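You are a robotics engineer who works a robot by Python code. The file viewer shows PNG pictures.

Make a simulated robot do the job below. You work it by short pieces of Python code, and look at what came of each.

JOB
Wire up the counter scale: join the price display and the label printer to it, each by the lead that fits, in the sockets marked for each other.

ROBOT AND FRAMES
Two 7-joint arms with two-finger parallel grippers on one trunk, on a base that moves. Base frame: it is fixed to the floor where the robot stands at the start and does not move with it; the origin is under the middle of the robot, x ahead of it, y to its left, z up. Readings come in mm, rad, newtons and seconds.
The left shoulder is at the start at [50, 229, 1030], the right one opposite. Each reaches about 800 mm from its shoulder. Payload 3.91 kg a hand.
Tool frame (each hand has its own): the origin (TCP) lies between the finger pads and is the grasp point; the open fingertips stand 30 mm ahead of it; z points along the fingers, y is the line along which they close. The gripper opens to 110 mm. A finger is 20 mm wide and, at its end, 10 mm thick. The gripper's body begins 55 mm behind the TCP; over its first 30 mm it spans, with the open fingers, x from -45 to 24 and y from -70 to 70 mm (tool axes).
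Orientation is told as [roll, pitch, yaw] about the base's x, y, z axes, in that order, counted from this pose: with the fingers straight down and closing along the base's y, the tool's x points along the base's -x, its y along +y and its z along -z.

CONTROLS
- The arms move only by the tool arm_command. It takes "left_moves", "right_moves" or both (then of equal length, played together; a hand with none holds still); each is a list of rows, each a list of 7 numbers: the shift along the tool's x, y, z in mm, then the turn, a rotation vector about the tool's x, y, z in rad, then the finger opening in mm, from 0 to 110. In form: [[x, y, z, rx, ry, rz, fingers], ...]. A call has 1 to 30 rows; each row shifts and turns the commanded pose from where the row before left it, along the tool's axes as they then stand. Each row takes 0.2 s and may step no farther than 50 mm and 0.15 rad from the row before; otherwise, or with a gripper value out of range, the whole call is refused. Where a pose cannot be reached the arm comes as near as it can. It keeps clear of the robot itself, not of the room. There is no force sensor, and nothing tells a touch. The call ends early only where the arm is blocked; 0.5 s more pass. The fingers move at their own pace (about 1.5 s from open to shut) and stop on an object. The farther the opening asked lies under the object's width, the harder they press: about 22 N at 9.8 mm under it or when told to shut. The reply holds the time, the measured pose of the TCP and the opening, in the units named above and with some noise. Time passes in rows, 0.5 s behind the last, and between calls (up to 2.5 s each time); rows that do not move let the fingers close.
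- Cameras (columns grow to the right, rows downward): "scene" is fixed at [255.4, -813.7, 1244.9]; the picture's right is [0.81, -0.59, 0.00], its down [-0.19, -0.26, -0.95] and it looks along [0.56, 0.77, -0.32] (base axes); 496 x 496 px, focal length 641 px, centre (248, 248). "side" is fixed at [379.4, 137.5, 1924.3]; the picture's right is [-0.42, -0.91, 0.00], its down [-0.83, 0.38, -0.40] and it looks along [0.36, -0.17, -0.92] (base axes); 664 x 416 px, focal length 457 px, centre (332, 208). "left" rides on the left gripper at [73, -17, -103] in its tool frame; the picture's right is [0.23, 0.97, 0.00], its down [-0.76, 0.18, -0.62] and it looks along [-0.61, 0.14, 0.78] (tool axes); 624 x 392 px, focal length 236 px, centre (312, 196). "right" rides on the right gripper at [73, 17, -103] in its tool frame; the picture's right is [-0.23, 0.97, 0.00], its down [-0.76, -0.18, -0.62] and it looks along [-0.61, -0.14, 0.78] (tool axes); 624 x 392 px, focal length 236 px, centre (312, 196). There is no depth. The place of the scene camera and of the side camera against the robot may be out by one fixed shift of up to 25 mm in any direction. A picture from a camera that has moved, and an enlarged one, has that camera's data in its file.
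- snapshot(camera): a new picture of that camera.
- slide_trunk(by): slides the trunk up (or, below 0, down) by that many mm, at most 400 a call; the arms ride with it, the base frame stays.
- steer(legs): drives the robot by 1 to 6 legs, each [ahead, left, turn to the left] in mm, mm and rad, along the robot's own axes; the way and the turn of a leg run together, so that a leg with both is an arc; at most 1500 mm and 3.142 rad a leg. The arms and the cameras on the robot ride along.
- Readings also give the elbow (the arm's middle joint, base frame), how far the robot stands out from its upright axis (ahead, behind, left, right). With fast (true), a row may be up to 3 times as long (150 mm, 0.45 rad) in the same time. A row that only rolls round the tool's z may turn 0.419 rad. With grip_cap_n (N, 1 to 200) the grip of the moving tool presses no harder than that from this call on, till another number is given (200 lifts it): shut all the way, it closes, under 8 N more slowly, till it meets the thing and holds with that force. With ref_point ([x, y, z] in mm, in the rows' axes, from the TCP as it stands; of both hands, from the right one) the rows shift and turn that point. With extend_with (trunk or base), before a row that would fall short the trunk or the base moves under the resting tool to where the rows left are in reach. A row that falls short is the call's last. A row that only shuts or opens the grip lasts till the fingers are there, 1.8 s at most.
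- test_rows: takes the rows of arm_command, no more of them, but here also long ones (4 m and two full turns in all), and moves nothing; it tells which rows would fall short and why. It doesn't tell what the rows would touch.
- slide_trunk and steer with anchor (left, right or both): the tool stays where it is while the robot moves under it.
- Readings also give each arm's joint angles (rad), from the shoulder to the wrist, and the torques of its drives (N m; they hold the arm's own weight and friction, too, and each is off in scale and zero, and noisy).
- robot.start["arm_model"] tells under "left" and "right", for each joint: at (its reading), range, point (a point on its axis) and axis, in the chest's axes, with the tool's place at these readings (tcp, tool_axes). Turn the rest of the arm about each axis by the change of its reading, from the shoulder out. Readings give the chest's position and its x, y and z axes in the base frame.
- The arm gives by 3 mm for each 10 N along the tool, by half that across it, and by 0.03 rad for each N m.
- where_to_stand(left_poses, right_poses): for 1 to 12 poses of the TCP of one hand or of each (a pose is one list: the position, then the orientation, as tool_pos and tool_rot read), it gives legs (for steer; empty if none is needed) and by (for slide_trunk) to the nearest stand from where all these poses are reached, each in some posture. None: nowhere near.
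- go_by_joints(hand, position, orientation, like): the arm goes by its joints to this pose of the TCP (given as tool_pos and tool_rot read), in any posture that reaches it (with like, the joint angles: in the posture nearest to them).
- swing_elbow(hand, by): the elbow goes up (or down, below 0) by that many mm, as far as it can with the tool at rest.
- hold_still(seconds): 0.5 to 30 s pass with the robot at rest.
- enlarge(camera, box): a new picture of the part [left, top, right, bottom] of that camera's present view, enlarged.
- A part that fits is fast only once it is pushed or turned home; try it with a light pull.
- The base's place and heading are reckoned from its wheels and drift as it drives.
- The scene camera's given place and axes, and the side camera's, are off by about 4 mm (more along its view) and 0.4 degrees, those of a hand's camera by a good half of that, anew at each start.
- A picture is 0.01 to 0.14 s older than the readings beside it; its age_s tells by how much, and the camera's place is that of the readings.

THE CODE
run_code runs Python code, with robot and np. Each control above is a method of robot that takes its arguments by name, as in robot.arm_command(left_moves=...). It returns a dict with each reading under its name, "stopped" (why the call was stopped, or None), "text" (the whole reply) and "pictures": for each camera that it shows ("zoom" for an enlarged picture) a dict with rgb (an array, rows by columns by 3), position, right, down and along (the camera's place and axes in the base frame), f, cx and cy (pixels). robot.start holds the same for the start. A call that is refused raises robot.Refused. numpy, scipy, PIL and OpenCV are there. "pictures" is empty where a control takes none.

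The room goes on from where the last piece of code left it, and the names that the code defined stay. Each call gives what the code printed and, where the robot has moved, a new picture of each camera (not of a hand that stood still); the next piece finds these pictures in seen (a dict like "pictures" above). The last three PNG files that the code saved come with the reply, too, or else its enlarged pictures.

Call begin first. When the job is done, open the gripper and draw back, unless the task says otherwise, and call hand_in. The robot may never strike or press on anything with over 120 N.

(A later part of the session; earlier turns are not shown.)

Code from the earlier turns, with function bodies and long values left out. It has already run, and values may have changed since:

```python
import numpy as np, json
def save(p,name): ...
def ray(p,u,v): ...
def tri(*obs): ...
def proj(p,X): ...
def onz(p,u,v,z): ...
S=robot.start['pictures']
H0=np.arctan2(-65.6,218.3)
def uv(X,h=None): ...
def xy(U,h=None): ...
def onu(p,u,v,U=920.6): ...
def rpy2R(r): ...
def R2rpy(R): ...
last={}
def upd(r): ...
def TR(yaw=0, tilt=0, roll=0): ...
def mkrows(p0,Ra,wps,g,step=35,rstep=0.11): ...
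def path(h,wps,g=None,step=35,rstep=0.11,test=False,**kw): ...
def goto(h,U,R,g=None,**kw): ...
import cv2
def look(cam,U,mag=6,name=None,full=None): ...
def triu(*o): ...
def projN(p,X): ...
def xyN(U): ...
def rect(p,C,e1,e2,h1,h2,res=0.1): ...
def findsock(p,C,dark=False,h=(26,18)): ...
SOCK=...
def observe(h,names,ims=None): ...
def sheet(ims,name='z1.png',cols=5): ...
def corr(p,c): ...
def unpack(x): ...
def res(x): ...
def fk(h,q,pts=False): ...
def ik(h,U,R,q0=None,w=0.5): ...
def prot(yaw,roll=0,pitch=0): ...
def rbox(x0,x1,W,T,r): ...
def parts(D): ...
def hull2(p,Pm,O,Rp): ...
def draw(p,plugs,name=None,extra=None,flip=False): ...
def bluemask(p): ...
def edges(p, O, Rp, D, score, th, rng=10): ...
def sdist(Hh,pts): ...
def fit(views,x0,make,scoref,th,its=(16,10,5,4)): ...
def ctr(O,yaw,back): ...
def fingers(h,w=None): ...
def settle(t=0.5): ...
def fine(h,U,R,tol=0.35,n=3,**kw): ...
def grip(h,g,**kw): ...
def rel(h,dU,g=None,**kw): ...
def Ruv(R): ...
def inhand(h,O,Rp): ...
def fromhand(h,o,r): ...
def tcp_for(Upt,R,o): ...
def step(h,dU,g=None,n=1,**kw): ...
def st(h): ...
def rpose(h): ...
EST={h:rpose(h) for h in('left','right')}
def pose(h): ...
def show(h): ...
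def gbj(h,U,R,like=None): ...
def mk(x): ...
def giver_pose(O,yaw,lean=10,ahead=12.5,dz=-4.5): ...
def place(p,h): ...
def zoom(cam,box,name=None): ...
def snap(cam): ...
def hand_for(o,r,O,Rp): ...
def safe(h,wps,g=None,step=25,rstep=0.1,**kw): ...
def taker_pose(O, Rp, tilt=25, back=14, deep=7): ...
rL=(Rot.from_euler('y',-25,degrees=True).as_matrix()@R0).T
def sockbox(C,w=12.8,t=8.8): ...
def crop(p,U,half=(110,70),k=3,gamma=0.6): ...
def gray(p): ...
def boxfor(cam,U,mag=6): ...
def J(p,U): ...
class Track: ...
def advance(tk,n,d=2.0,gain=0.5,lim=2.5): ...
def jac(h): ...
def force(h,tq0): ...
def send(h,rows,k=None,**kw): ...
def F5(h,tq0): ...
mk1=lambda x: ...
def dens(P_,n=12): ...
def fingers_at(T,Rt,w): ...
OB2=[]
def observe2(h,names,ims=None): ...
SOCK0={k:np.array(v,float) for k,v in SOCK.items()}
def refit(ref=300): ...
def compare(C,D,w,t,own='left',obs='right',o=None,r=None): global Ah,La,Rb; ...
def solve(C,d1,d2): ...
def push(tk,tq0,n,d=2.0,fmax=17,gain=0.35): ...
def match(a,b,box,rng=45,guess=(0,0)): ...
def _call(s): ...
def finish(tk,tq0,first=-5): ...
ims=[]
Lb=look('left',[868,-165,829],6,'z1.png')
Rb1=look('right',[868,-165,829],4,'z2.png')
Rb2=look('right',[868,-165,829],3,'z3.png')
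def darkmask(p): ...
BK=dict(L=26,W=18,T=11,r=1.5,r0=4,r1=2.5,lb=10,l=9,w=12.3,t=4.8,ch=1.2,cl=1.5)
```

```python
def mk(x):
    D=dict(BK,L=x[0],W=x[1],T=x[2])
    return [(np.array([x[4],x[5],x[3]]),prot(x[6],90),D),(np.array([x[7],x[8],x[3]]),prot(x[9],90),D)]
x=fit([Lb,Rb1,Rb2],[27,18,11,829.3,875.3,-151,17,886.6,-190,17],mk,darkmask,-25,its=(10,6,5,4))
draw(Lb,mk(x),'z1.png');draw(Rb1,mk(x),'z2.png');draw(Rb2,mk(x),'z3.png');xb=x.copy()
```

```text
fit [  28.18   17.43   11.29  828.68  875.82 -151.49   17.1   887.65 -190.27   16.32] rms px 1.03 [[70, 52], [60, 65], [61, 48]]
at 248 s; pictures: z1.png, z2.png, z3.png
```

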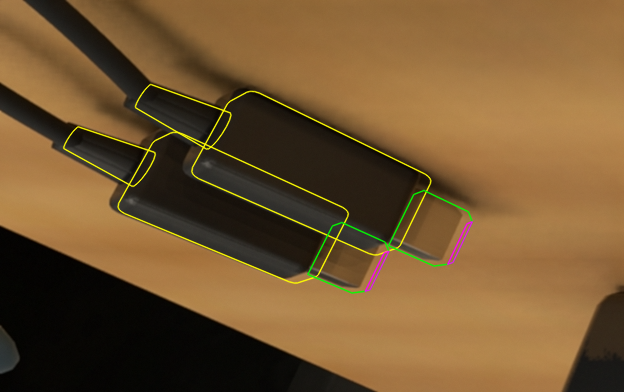

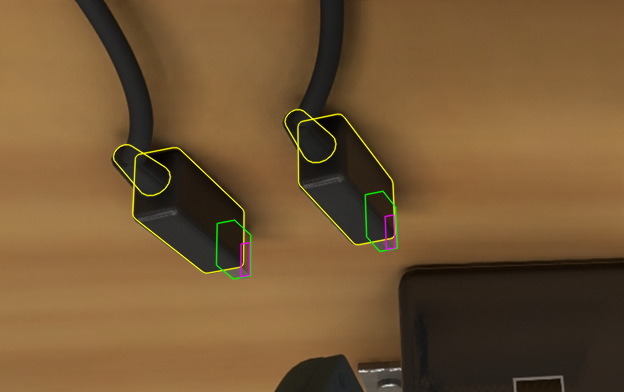

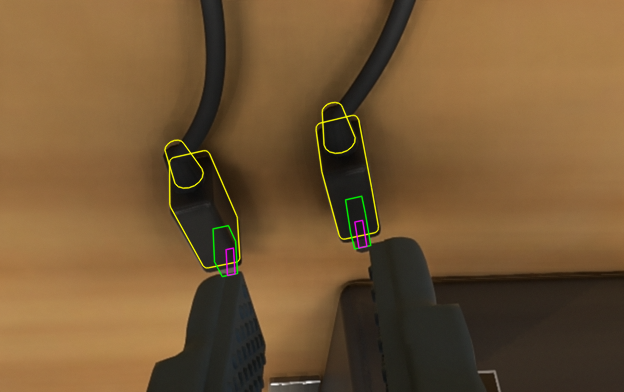

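```python
BK.update(L=27.5,W=18,T=11,lb=9.5);ZB=829.
mkb=lambda x:[(np.array([x[0],x[1],ZB]),prot(x[2],90),BK)]
def body_pose(O,yaw,tilt=28,back=13,dz=-1):
    R=TR(yaw,tilt);return tcp_for(ctr(O,yaw,back)+[0,0,dz],R,[0,0,30]),R
safe('left',[([700,280,1010],TR(0,20))],g=34)
x=xb[4:7]
T,Rg=body_pose(mkb(x)[0][0],x[2])
safe('right',[(T+[-8,-2,30],Rg)],g=24,step=15);settle()
Rb=look('right',mkb(x)[0][0]-[12,0,0],3.5);x=fit([Rb],x,mkb,darkmask,-25,its=(10,6,4));draw(Rb,mkb(x),'z1.png',fingers('right'))
T,Rg=body_pose(mkb(x)[0][0],x[2])
path('right',[(T+[-4,-1,15],Rg),(T,Rg)],step=6);settle();show('right')
Rb=look('right',mkb(x)[0][0]-[12,0,0],3.5);draw(Rb,mkb(x),'z2.png',fingers('right'))
zoom('scene',[365,350,465,450],'z3.png');
```

```text
left est [ 698.93  279.26 1010.9 ] read-est [-1.07 -0.74  0.9 ] [0.0, -0.0, 0.0] grip 33.5 q [2.19, 1.06, -2.12, 1.78, -1.51, 1.24, -2.46]
right est [ 841.93 -161.68  884.44] read-est [-0.01 -0.59 -0.14] [0.002, -0.001, -0.002] grip 23.3 q [1.52, 0.38, -1.68, 1.13, 1.34, -1.0, 0.54]
fit [ 874.5  -151.96   16.4 ] rms px 1.78 [[79]]
right est [ 848.6  -159.77  854.46] read-est [ 0.15 -0.56 -0.36] [0.001, -0.001, -0.001] grip 23.3 q [1.46, 0.34, -1.68, 1.05, 1.31, -0.95, 0.52]
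at 253 s; pictures: scene, right, left, side, z1.png, z2.png, z3.png
```

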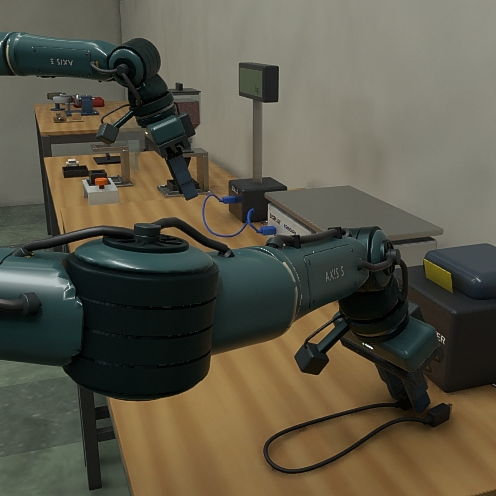

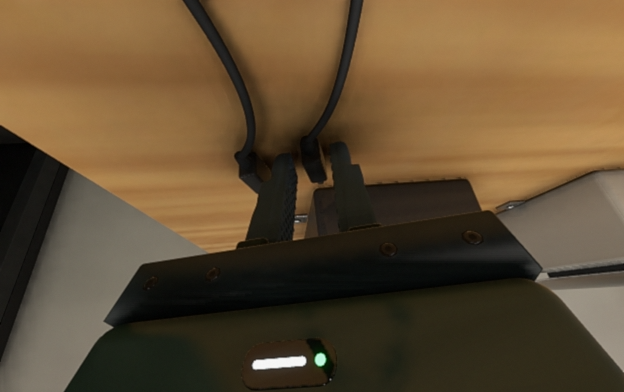

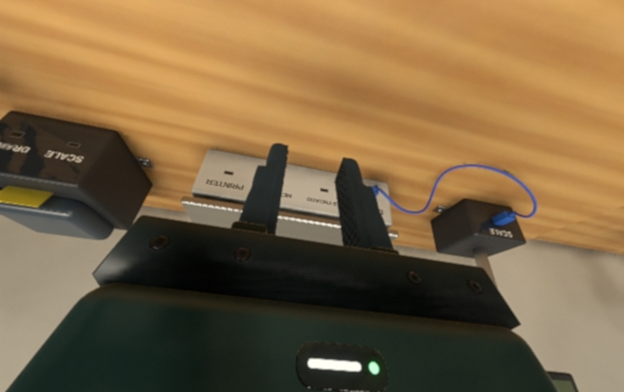

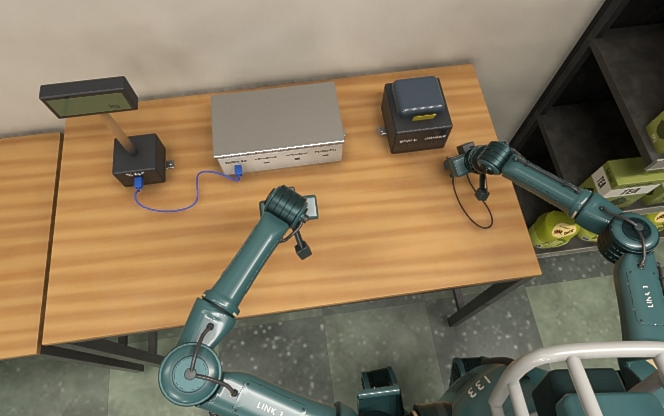

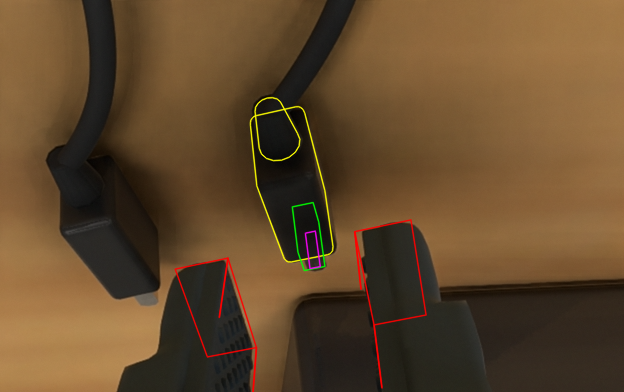

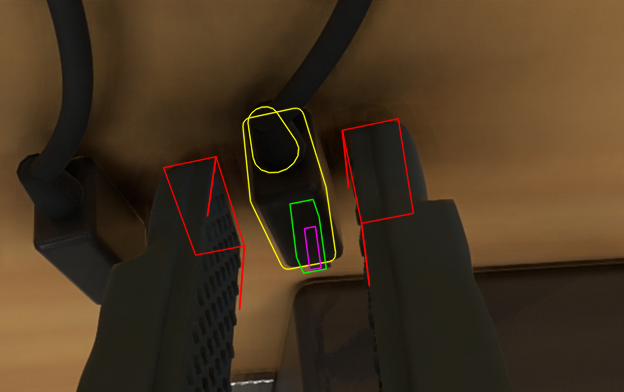

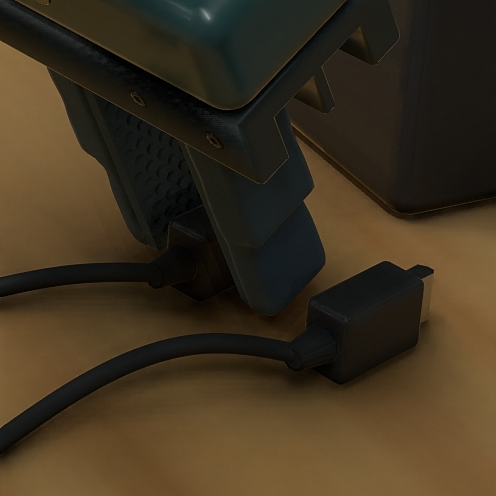

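```python
def carry(x,O2,yaw2,via):
    grip('right',0)
    if not 9<last['right_grip_width']<12: print('bad grip');return
    o,r=inhand('right',mkb(x)[0][0],prot(x[2],90));o[1]=0
    step('right',[-3,0,15],n=3)
    wps=[hand_for(o,r,via,prot((x[2]+yaw2)/2,90)),hand_for(o,r,np.array(O2)+[0,0,12],prot(yaw2,90))]
    if not safe('right',wps,step=15): return
    settle();goto('right',*hand_for(o,r,np.array(O2)+[0,0,0.2],prot(yaw2,90)),step=4);settle();show('right')
    grip('right',24);step('right',[-6,0,35],n=4);settle()
carry(x,[790,10,ZB],15,[820,-110,845])
xL=np.array([790,10,15.])
Rb=look('right',mkb(xL)[0][0]-[12,0,0],3);xL=fit([Rb],xL,mkb,darkmask,-25,its=(12,6,4));draw(Rb,mkb(xL),'z1.png',fingers('right'));
```

```text
right est [ 848.6  -159.77  854.46] read-est [ 0.18 -0.65 -0.46] [0.001, -0.001, -0.001] grip 10.9 q [1.46, 0.34, -1.68, 1.05, 1.31, -0.95, 0.52]
right est [763.76   2.1  865.68] read-est [-0.11 -0.88 -0.78] [-0.001, -0.0, -0.001] grip 10.9 q [1.52, 0.07, -1.75, 1.24, 1.16, -1.1, 1.04]
right est [763.87   2.99 854.76] read-est [-0.06  0.16  0.74] [0.002, -0.0, 0.001] grip 10.9 q [1.5, 0.06, -1.75, 1.22, 1.14, -1.09, 1.04]
right est [763.87   2.99 854.76] read-est [-0.06  0.16  0.74] [-0.001, -0.0, 0.0] grip 23.9 q [1.5, 0.06, -1.75, 1.22, 1.14, -1.09, 1.04]
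fit [788.82  14.58  34.21] rms px 0.78 [[61]]
at 263 s; pictures: scene, right, side, z1.png
```

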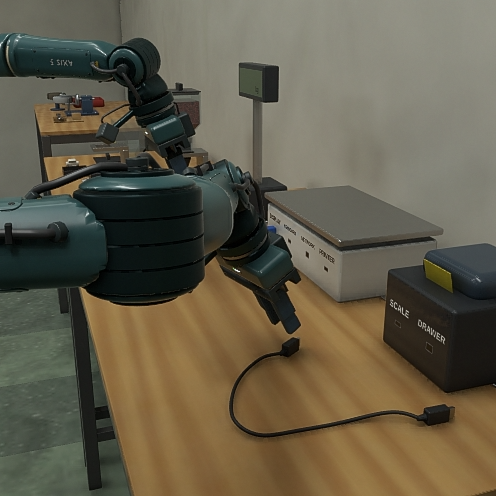

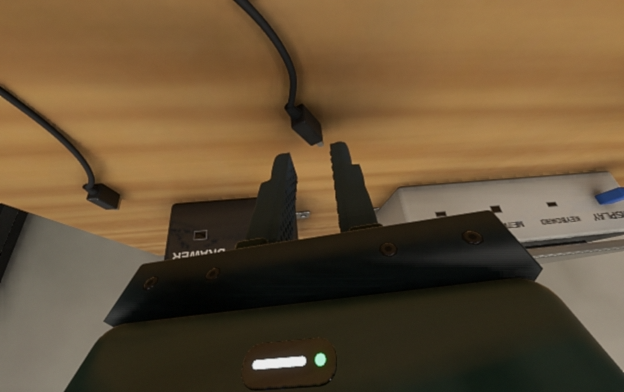

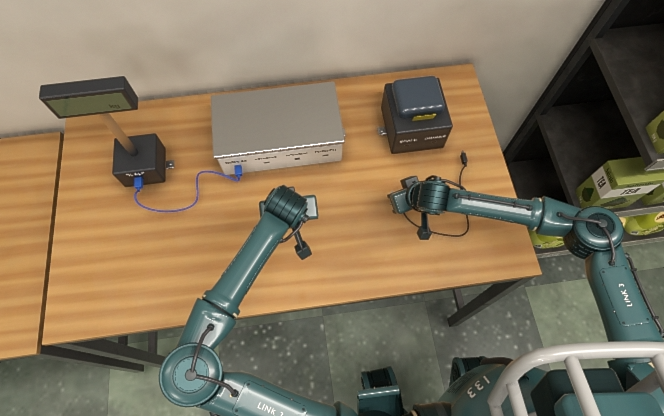

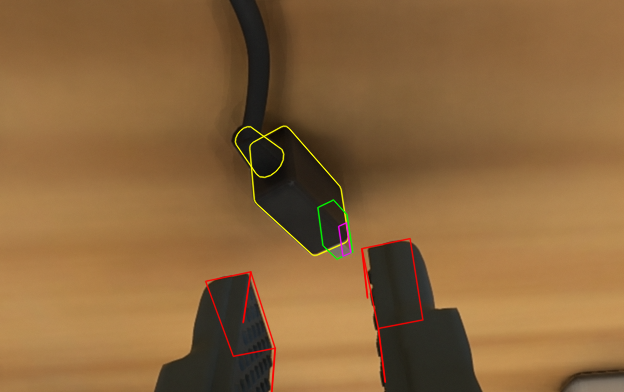

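```python
safe('right',[([790,-120,920],TR(10,28)),([845,-195,890],TR(5,28))],step=20);settle()
x=np.array([887,-191,5.])
Rb=look('right',mkb(x)[0][0]-[12,0,0],3);draw(Rb,mkb(x),'z1.png')
x=fit([Rb],x,mkb,darkmask,-25,its=(16,10,6,4));draw(Rb,mkb(x),'z2.png',fingers('right'));
```

```text
right est [ 845.94 -195.22  890.45] read-est [ 0.94 -0.22  0.45] [0.003, 0.003, 0.0] grip 23.9 q [1.55, 0.41, -1.7, 1.14, 1.29, -1.06, 0.74]
fit [ 883.04 -194.34   -1.46] rms px 1.01 [[67]]
at 266 s; pictures: scene, right, side, z1.png, z2.png
```

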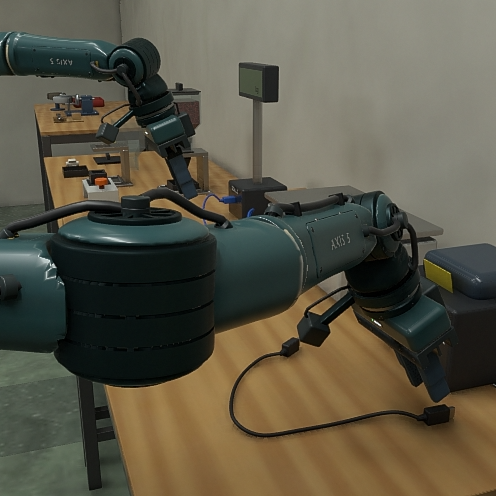

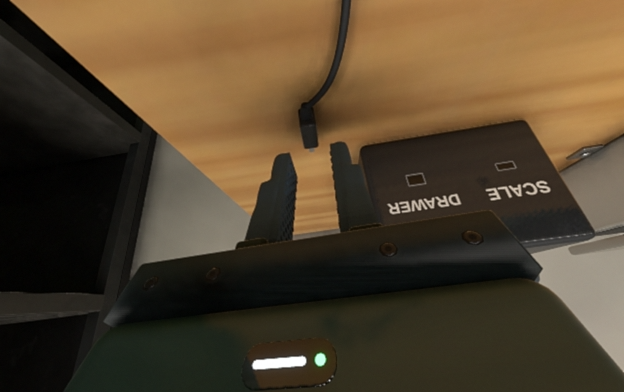

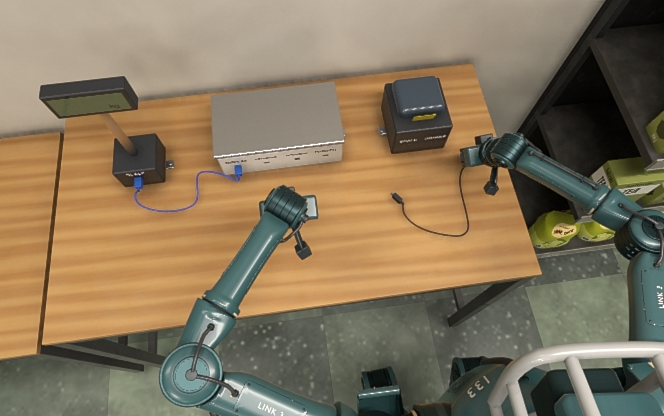

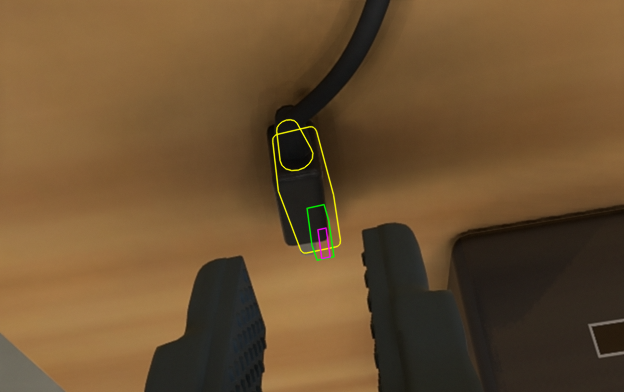

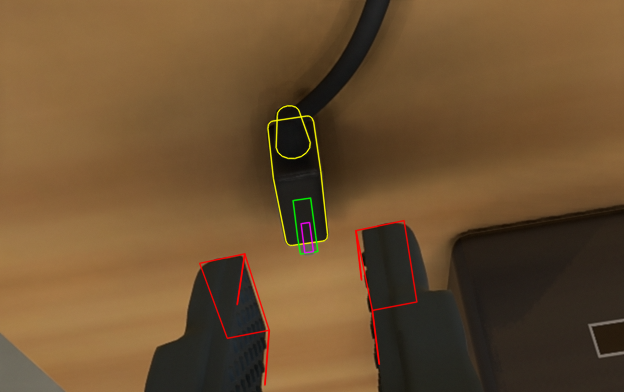

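```python
T,Rg=body_pose(mkb(x)[0][0],x[2])
safe('right',[(T+[-4,0,18],Rg),(T,Rg)],step=6);settle()
carry(x,[790,-105,ZB],0,[825,-165,845])
x=np.array([790,-105,0.])
Rb=look('right',mkb(x)[0][0]-[12,0,0],3);x=fit([Rb],x,mkb,darkmask,-25,its=(16,10,6,4));draw(Rb,mkb(x),'z1.png',fingers('right'))
T,Rg=giver_pose(mkb(x)[0][0],x[2],ahead=12,dz=-5)
safe('right',[(T+[-15,0,40],TR(x[2],5)),(T+[0,0,22],Rg)],step=15);settle()
Rb=look('right',mkb(x)[0][0]-[6,0,0],3.5);x=fit([Rb],x,mkb,darkmask,-25,its=(12,6,4));draw(Rb,mkb(x),'z2.png',fingers('right'));
```

```text
right est [ 855.2  -193.36  854.81] read-est [-0.92  0.35  0.39] [-0.001, 0.001, 0.001] grip 23.9 q [1.48, 0.34, -1.71, 1.05, 1.22, -1.04, 0.86]
right est [ 855.2  -193.36  854.81] read-est [-0.81  0.7   0.89] [0.001, 0.001, 0.002] grip 11.1 q [1.48, 0.34, -1.71, 1.05, 1.22, -1.04, 0.86]
right est [ 762.5  -104.58  867.16] read-est [0.35 0.42 0.34] [-0.002, 0.0, -0.0] grip 11.0 q [1.54, 0.32, -1.77, 1.46, 1.09, -1.18, 1.27]
right est [ 762.2  -105.07  855.03] read-est [ 0.48 -0.61  0.17] [-0.003, 0.001, -0.0] grip 11.0 q [1.52, 0.32, -1.78, 1.46, 1.07, -1.17, 1.28]
right est [ 762.2  -105.07  855.03] read-est [ 0.38 -0.64  0.07] [-0.003, 0.001, -0.0] grip 24.0 q [1.52, 0.32, -1.78, 1.46, 1.07, -1.17, 1.28]
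fit [ 794.24 -105.76    3.32] rms px 0.92 [[54]]
NOT MOVED right hand would fall short: row 4 (row 4: the arm is stretched; short by 11.0 mm and 0.122 rad; no clear posture reaches the last pose from here; it does with the base 100.0 mm ahead and 0.0 to the left; it does with the tool turned by [0.262, -0.436, -0.07] rad about the base axes; with extend_with the robot looks for a place from which the rows are in reach)
fit [ 794.53 -105.79    3.62] rms px 0.87 [[64]]
at 277 s; pictures: scene, right, side, z1.png, z2.png
```

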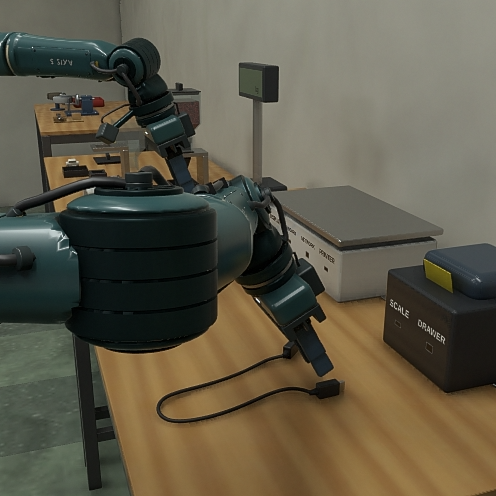

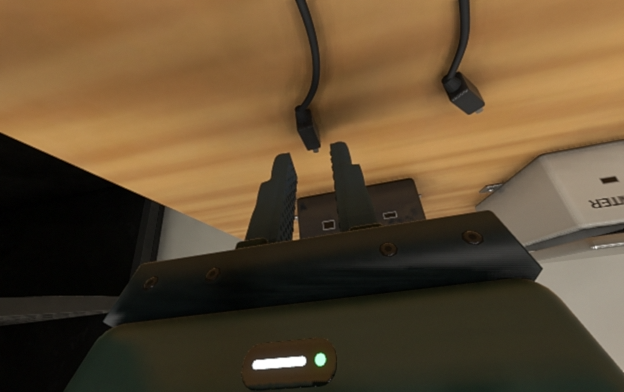

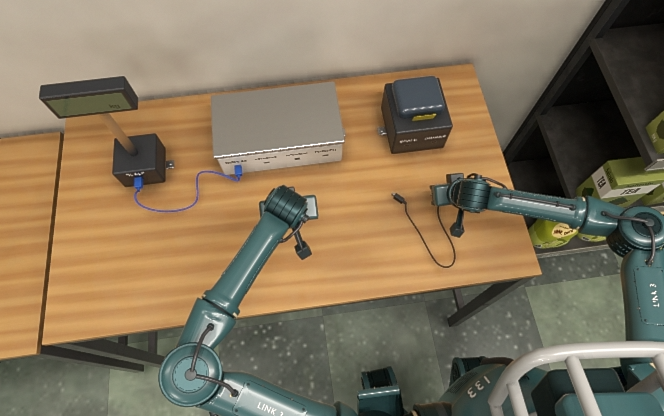

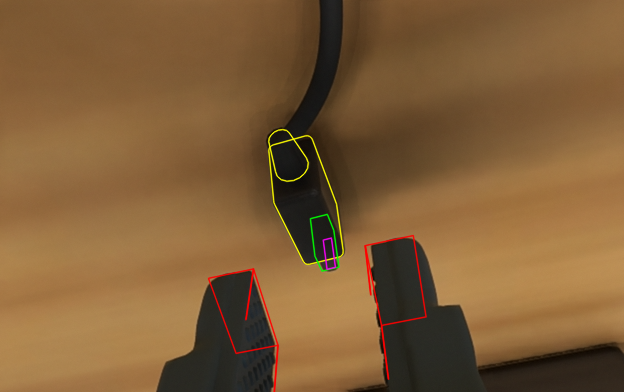

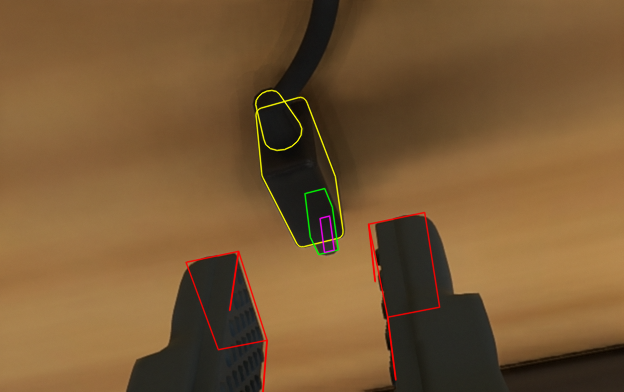

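```python
T,Rg=body_pose(mkb(x)[0][0],x[2])
safe('right',[(T+[-4,0,18],Rg),(T,Rg)],step=6);settle()
carry(x,[750,-135,ZB],0,[770,-120,843])
x=np.array([752,-135,0.])
Rb=look('right',mkb(x)[0][0]-[12,0,0],3);x=fit([Rb],x,mkb,darkmask,-25,its=(16,10,6,4));draw(Rb,mkb(x),'z1.png',fingers('right'))
T,Rg=giver_pose(mkb(x)[0][0],x[2],ahead=12,dz=-5)
safe('right',[(T+[-15,0,40],TR(x[2],5)),(T+[0,0,22],Rg)],step=15);settle()
Rb=look('right',mkb(x)[0][0]-[6,0,0],3.5);x=fit([Rb],x,mkb,darkmask,-25,its=(12,6,4));draw(Rb,mkb(x),'z2.png',fingers('right'));
```

```text
right est [ 767.67 -107.76  854.65] read-est [ 0.25 -0.41  0.25] [0.002, -0.001, 0.001] grip 24.0 q [1.52, 0.34, -1.78, 1.44, 1.08, -1.12, 1.2]
right est [ 767.67 -107.76  854.65] read-est [ 0.15 -0.76  0.25] [0.002, -0.001, 0.0] grip 11.3 q [1.52, 0.34, -1.78, 1.44, 1.08, -1.12, 1.2]
right est [ 722.93 -134.97  866.38] read-est [-0.13  0.08 -0.28] [0.001, 0.002, 0.001] grip 11.3 q [1.56, 0.47, -1.8, 1.7, 1.04, -1.2, 1.37]
right est [ 723.   -135.1   854.72] read-est [-0.41 -0.49 -1.22] [0.002, 0.003, 0.002] grip 11.3 q [1.54, 0.47, -1.81, 1.69, 1.02, -1.18, 1.38]
right est [ 723.   -135.1   854.72] read-est [-0.51 -0.51 -1.32] [0.0, -0.006, 0.001] grip 24.1 q [1.54, 0.47, -1.81, 1.7, 1.0, -1.19, 1.39]
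fit [ 749.22 -136.23   -1.92] rms px 0.95 [[69]]
right est [ 766.54 -136.88  875.02] read-est [ 0.12 -0.08 -0.52] [-0.002, -0.001, -0.001] grip 24.1 q [1.5, 0.09, -1.62, 0.7, 1.67, -1.63, 0.63]
fit [ 748.26 -135.59   -1.  ] rms px 1.51 [[84]]
at 290 s; pictures: scene, right, side, z1.png, z2.png
```

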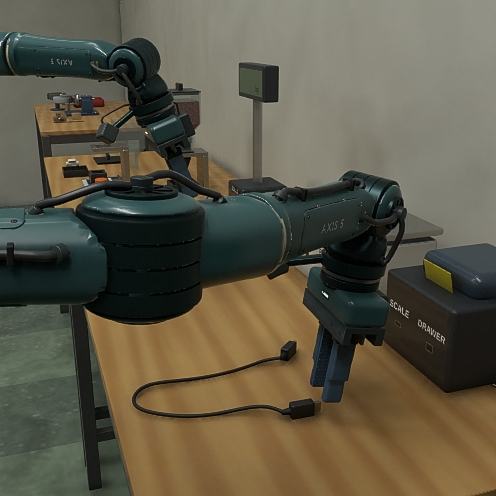

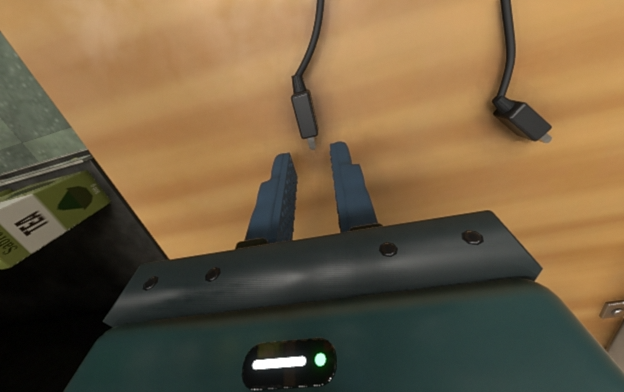

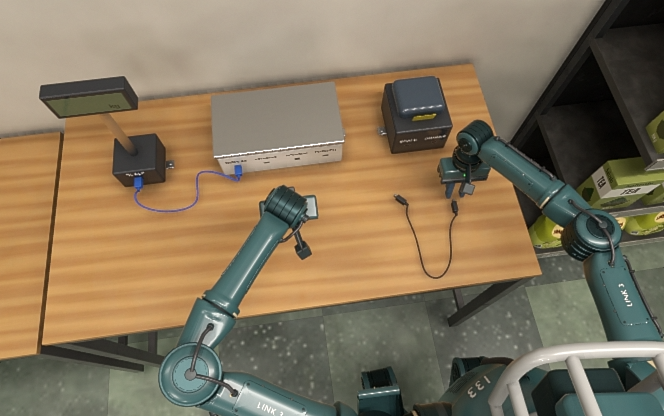

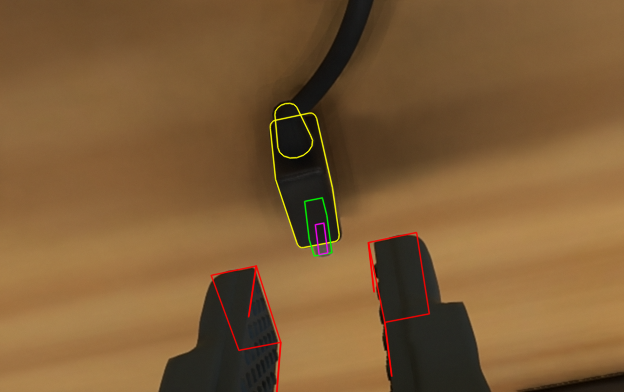

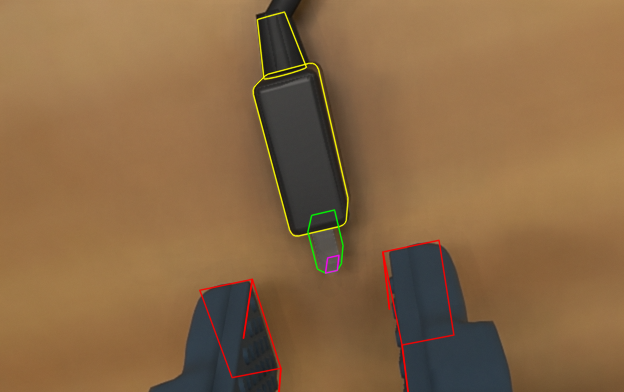

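```python
T,Rg=giver_pose(mkb(x)[0][0],x[2],ahead=11.7,dz=-5)
safe('right',[(T,Rg)],step=5);settle()
grip('right',15)
Rb=look('right',mkb(x)[0][0]-[3,0,0],4);draw(Rb,mkb(x),'z1.png',fingers('right'))
zoom('scene',[275,365,355,445],'z2.png');
```

```text
right est [ 765.45 -135.98  853.58] read-est [ 1.13 -0.37  0.12] [-0.002, 0.001, -0.0] grip 24.1 q [1.46, 0.08, -1.62, 0.67, 1.65, -1.6, 0.6]
right est [ 765.45 -135.98  853.58] read-est [ 1.13 -0.37  0.62] [-0.002, 0.001, 0.002] grip 15.2 q [1.46, 0.08, -1.62, 0.68, 1.65, -1.6, 0.6]
at 292 s; pictures: scene, right, side, z1.png, z2.png
```

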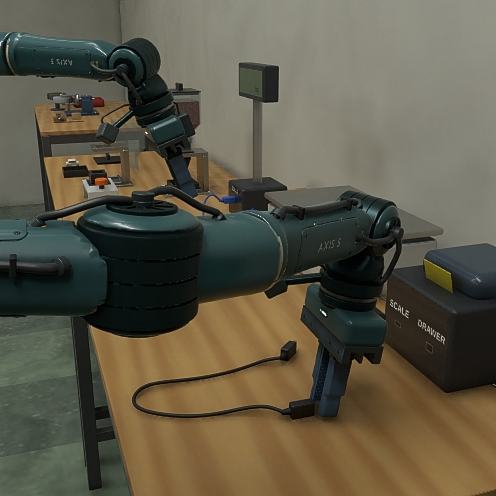

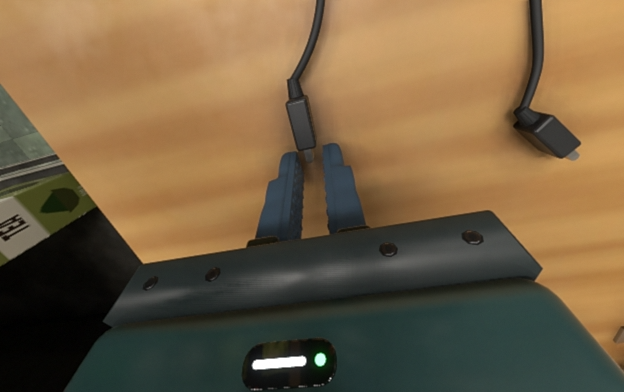

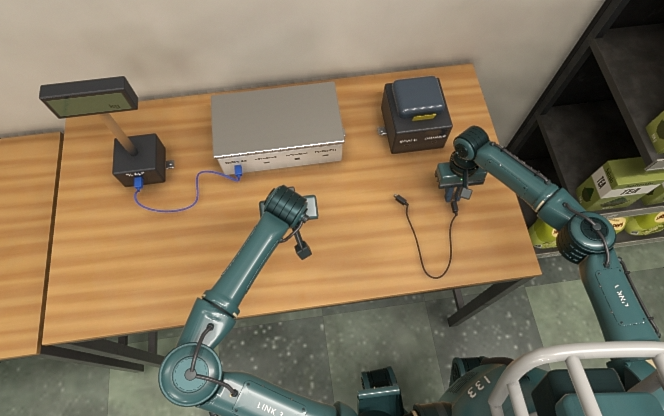

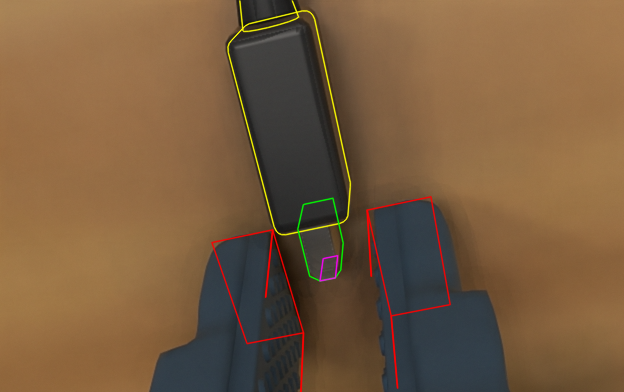

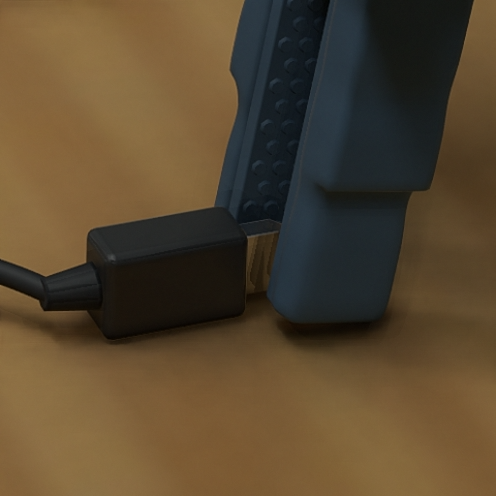

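```python
step('right',[-0.7,0,0],k=0)
grip('right',0)
oA,rA=inhand('right',mkb(x)[0][0],prot(x[2],90));oA[1]=0;print(oA)
step('right',[-3,0,25],n=4);settle()
Ah=(*fromhand('right',oA,rA),BK)
Rb=look('right',Ah[0]-[8,0,0],3);draw(Rb,[Ah],'z1.png',fingers('right'))
zoom('scene',[265,335,355,425],'z2.png');
```

```text
right est [ 764.75 -135.98  853.58] read-est [ 1.55  0.9  -0.28] [-0.002, -0.001, 0.002] grip 3.5 q [1.46, 0.08, -1.62, 0.69, 1.64, -1.6, 0.61]
[11.97  0.   27.07]
at 295 s; pictures: scene, right, side, z1.png, z2.png
```

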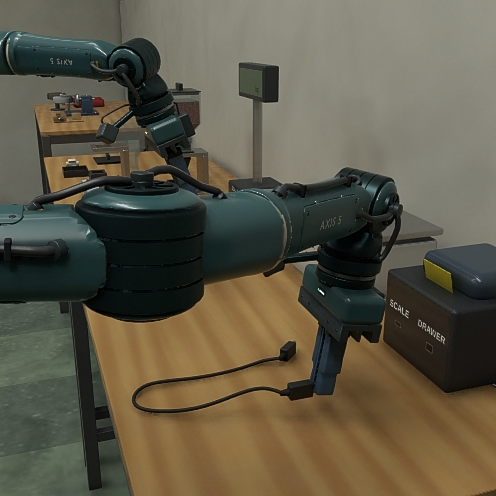

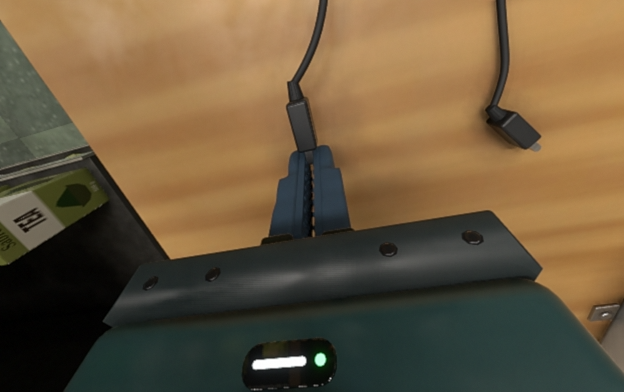

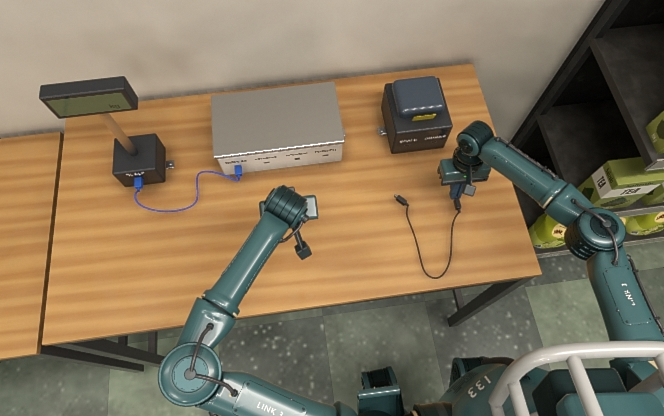

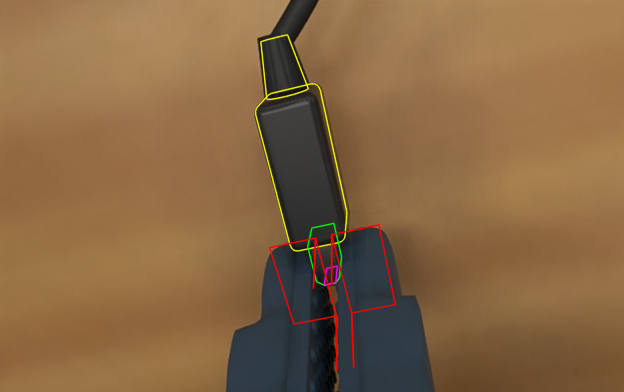

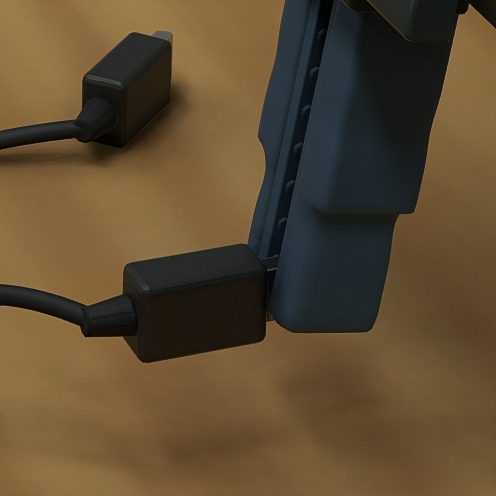

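```python
safe('right',[hand_for(oA,rA,[748,-110,885],prot(0,90+15)),hand_for(oA,rA,[750,-80,905],prot(0,90+48))],step=15);settle()
O,Rp=fromhand('right',oA,rA)
if Rp[2,2]<0: Rp=Rp@np.diag([1,-1,-1])
T,Rt=taker_pose(O,Rp,back=15);xt,yt,zt=Ruv(Rt).T;print(O,T)
oL=np.array([0,0,30])-rL@np.array([-15,0,-7])
safe('left',[(T-zt*140,Rt),(T-zt*50,Rt)],g=31);settle()
Ah=(O,Rp,BK)
La=look('left',O,2.5);draw(La,[Ah],'z1.png',fingers_at(T,Rt,31))
Rb=look('right',O-[15,0,0],2);draw(Rb,[Ah],'z2.png',fingers_at(T,Rt,31));
```

```text
right est [766.15 -99.51 921.73] read-est [-0.35 -1.26  0.27] [0.003, -0.002, -0.001] grip 3.5 q [1.34, 0.32, -1.25, 0.86, 2.08, -1.4, 0.34]
[749.7  -81.19 905.29] [722.   -67.72 920.28]
left est [700.95 -37.56 954.4 ] read-est [ 0.14 -0.06  0.4 ] [-0.001, 0.001, -0.0] grip 30.9 q [1.87, 0.59, -2.01, 1.85, -1.79, 0.45, -1.5]
at 302 s; pictures: scene, right, left, side, z1.png, z2.png
```

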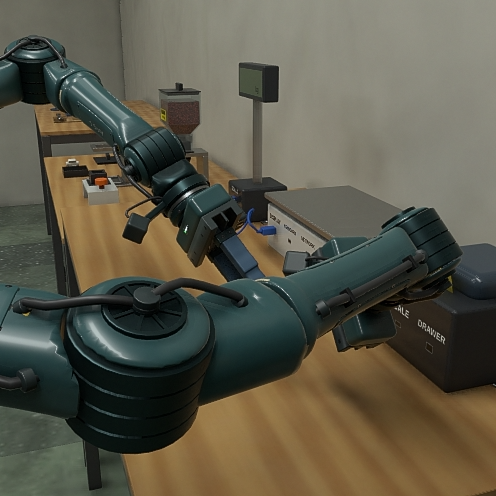

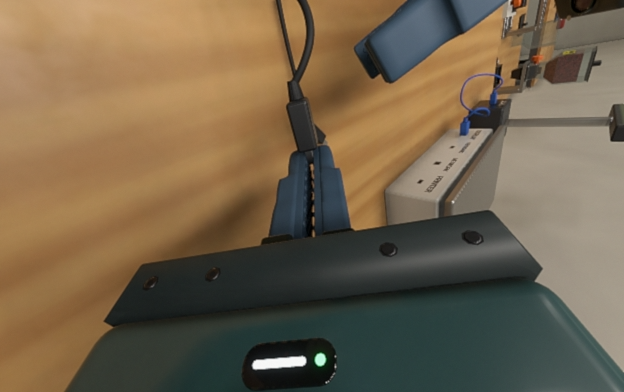

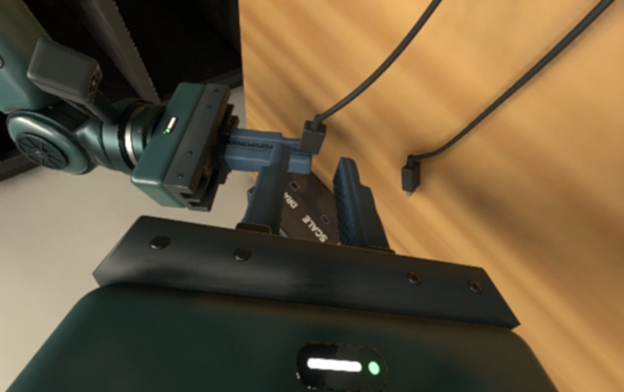

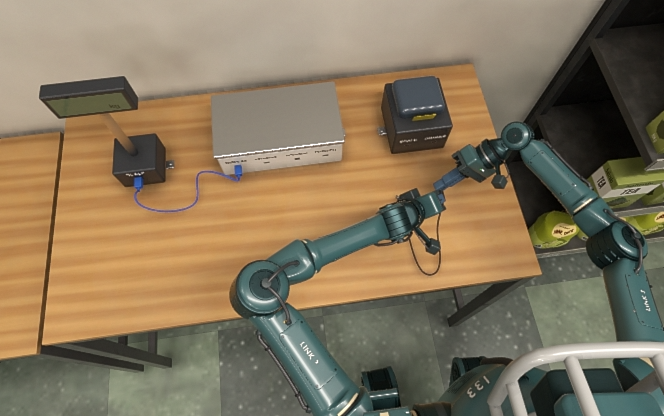

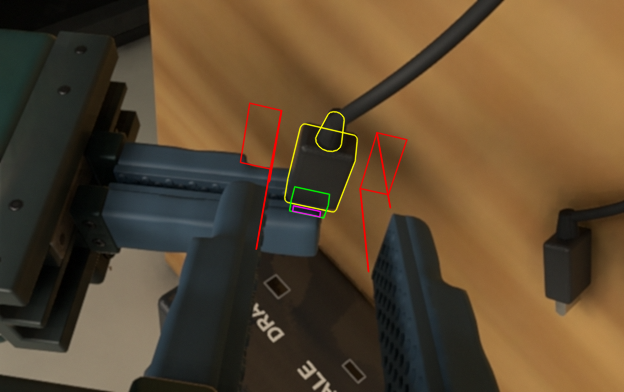

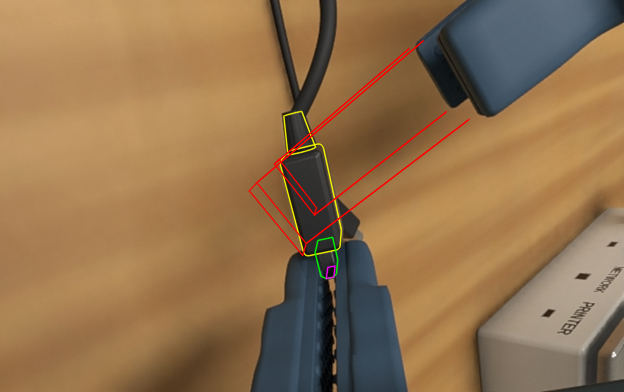

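```python
path('left',[(T-zt*18+yt*0.4,Rt),(T+yt*0.4,Rt)],step=6);settle();show('left');show('right')
Ah2=(*fromhand('left',oL,rL),BK)
La=look('left',O,4);draw(La,[Ah2],'z1.png',fingers('left'))
Rb=look('right',O-[12,0,0],3);draw(Rb,[],'z2.png');
```

```text
left est [722.38 -67.15 919.88] read-est [ 0.72  0.43 -0.38] [-0.001, 0.001, 0.001] grip 30.9 q [1.76, 0.47, -2.01, 1.7, -1.86, 0.42, -1.48]
right est [766.15 -99.51 921.73] read-est [-0.1  -1.39 -0.23] [0.003, -0.0, -0.001] grip 3.5 q [1.33, 0.32, -1.25, 0.86, 2.08, -1.4, 0.34]
at 305 s; pictures: scene, left, side, z1.png, z2.png
```

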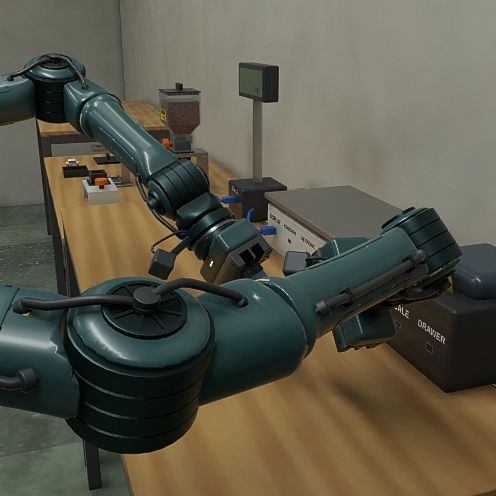

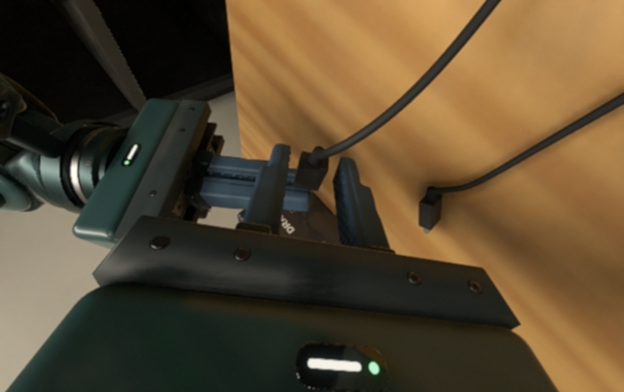

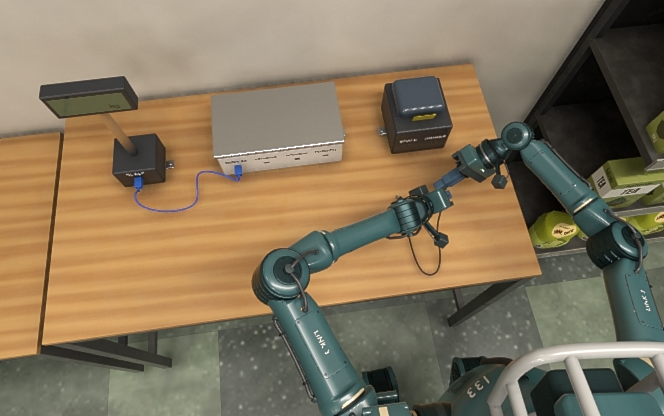

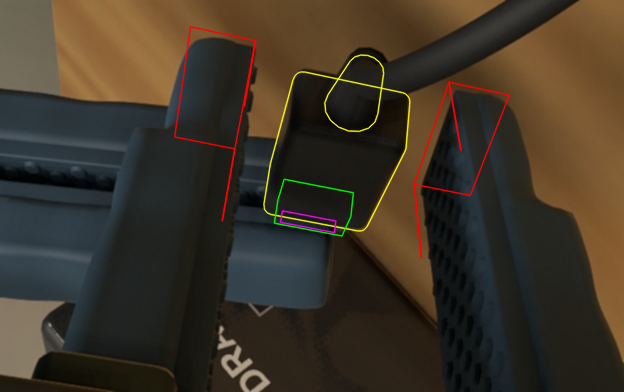

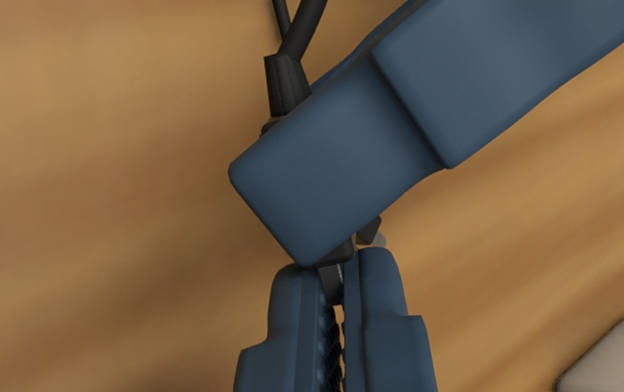

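```python
step('left',-Rp[:,0]*0.8,k=0);settle()
grip('left',0);settle()
Rb=look('right',O-[12,0,0],3);draw(Rb,[],'z2.png')
if 16<last['left_grip_width']<18.8:
    grip('right',22)
    zr=Ruv(pose('right')[1])[:,2]
    step('right',-zr*30,n=3);step('right',-zr*70+[-25,0,10],n=3);show('right')
    safe('right',[([700,-260,990],TR(45,30,10))],g=110)
    safe('left',[hand_for(oL,rL,[800,-55,895],prot(0,0))],step=15);settle()
    Ah=(*fromhand('left',oL,rL),BK)
    La=look('left',Ah[0],4);draw(La,[Ah],'z1.png')
    print(ik('left',[884,-41,885],TR(0,25)),ik('right',[803,-175,888],TR(68,45)))
```

```text
left est [721.58 -67.15 919.88] read-est [ 0.72 -0.75  0.52] [-0.001, 0.001, 0.001] grip 16.7 q [1.76, 0.47, -2.0, 1.71, -1.87, 0.42, -1.47]
right est [766.15 -99.51 921.73] read-est [-0.03 -1.27 -0.23] [-0.001, 0.001, -0.0] grip 22.7 q [1.34, 0.32, -1.25, 0.85, 2.07, -1.4, 0.34]
right est [ 758.07 -172.09  998.1 ] read-est [-0.02  0.49  0.4 ] [-0.0, -0.001, -0.0] grip 22.7 q [1.42, 0.49, -1.18, 0.96, 2.1, -1.56, 0.41]
right est [ 699.14 -259.34  989.2 ] read-est [-0.86  0.66 -0.8 ] [-0.001, 0.003, 0.0] grip 109.9 q [1.41, 0.96, -1.22, 1.72, 1.7, -1.3, -0.02]
left est [772.96 -55.26 914.69] read-est [ 0.64 -0.26 -0.49] [-0.001, -0.002, 0.004] grip 16.7 q [1.87, 0.06, -2.12, 1.27, -1.55, 1.0, -1.88]
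(array([ 1.51, -0.29, -1.97,  0.14, -1.4 ,  1.07, -2.64]), 0.36, array([ 524.56,   68.82, 1083.28])) (array([ 1.19,  0.57, -1.17,  1.18,  1.74, -1.02, -0.81]), 0.0, array([ 483.45, -433.26, 1015.48]))
at 315 s; pictures: scene, right, left, side, z2.png, z1.png
```

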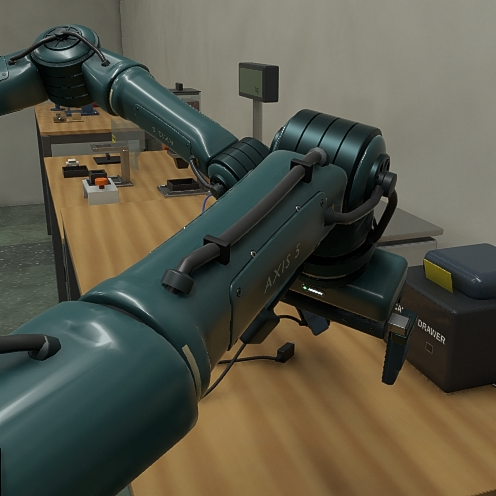

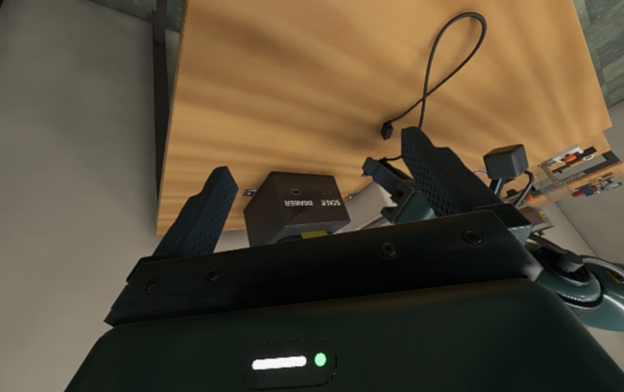

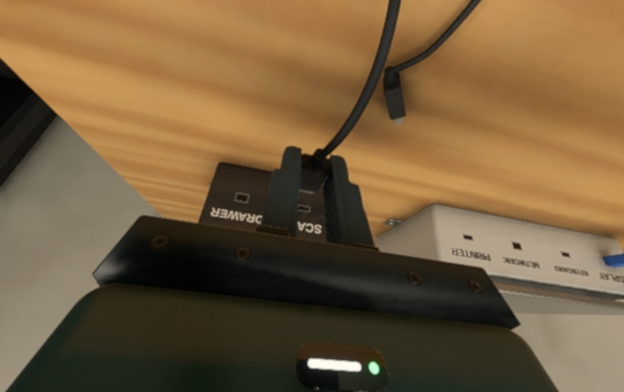

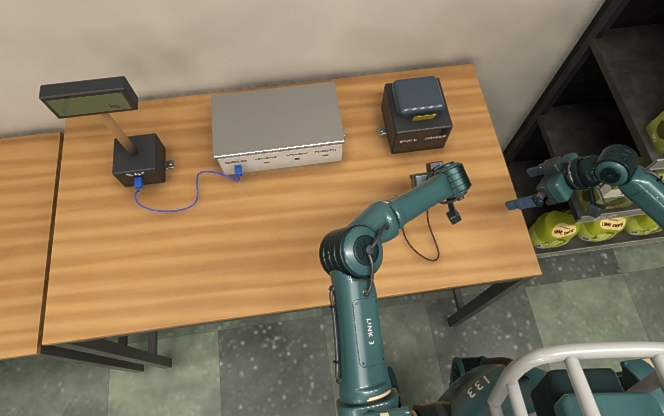

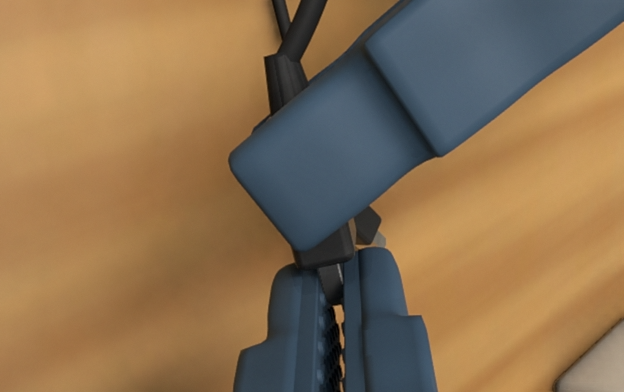

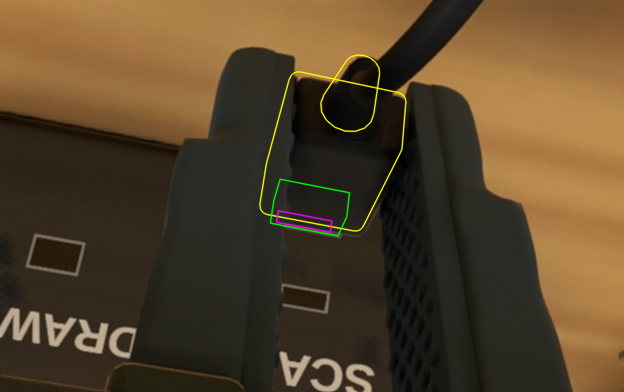

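```python
print([uv(onz(S['side'],378,369,z)) for z in(400,500,600)], [uv(onz(S['side'],455,292,z)) for z in(400,600,780)])
print(ik('left',[884,-41+90,885],TR(0,25)))
safe('right',[([680,-180,1010],TR(45,30,10))])
r=upd(robot.steer(legs=[[0,-90,0]],anchor='left'));print(uv([*last['robot x, y, heading'][:2],0]),last['robot x, y, heading'][2]-H0)
show('left');EST['right']=rpose('right');EST['left']=rpose('left')
SOCK0['pD']=np.array([911.5,-123,864.9]);SOCK['pD']=SOCK['pS']+[0,-72,0]
OB2.clear();ims=[]
observe2('left',['N','P','pS'],ims);observe2('right',['pS'],ims)
safe('right',[([760,-200,930],TR(60,45))])
observe2('right',['pS'],ims);sheet(ims,cols=5)
```

```text
[array([411.68,  82.06, 400.  ]), array([405.91,  92.48, 500.  ]), array([400.15, 102.9 , 600.  ])] [array([ 617.27, -218.46,  400.  ]), array([ 578.76, -158.19,  600.  ]), array([ 544.11, -103.95,  780.  ])]
(array([ 1.64,  0.1 , -2.04,  0.72, -1.44,  0.97, -2.47]), 0.0, array([ 545.56,  188.89, 1121.85]))
right est [ 679.96 -179.76 1010.3 ] read-est [-0.04  0.24  0.3 ] [-0.001, 0.003, -0.002] grip 109.9 q [1.46, 0.82, -1.22, 1.82, 1.62, -1.31, 0.24]
[ 183.5  -130.09    0.  ] -0.012080981838772431
left est [772.96 -55.26 914.69] read-est [-0.01  2.26 -0.99] [-0.002, -0.002, 0.004] grip 16.7 q [1.92, 0.3, -2.18, 1.46, -1.6, 0.94, -1.93]
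left N [909.47 251.16 862.27] [12.7  8.8]
left P [910.13 177.18 862.59] [13.03  5.49]
left pS [912.07 -38.72 863.34] [10.18  4.75]
right pS [912.07 -40.26 865.06] [12.95  5.48]
right est [ 760.38 -200.9   929.7 ] read-est [ 0.38 -0.9  -0.3 ] [0.0, 0.002, 0.002] grip 109.9 q [1.25, 0.61, -1.24, 1.52, 1.48, -0.93, -0.25]
right pS [912.07 -39.31 865.78] [13.17  5.56]
at 322 s; pictures: scene, right, left, side, z1.png
```

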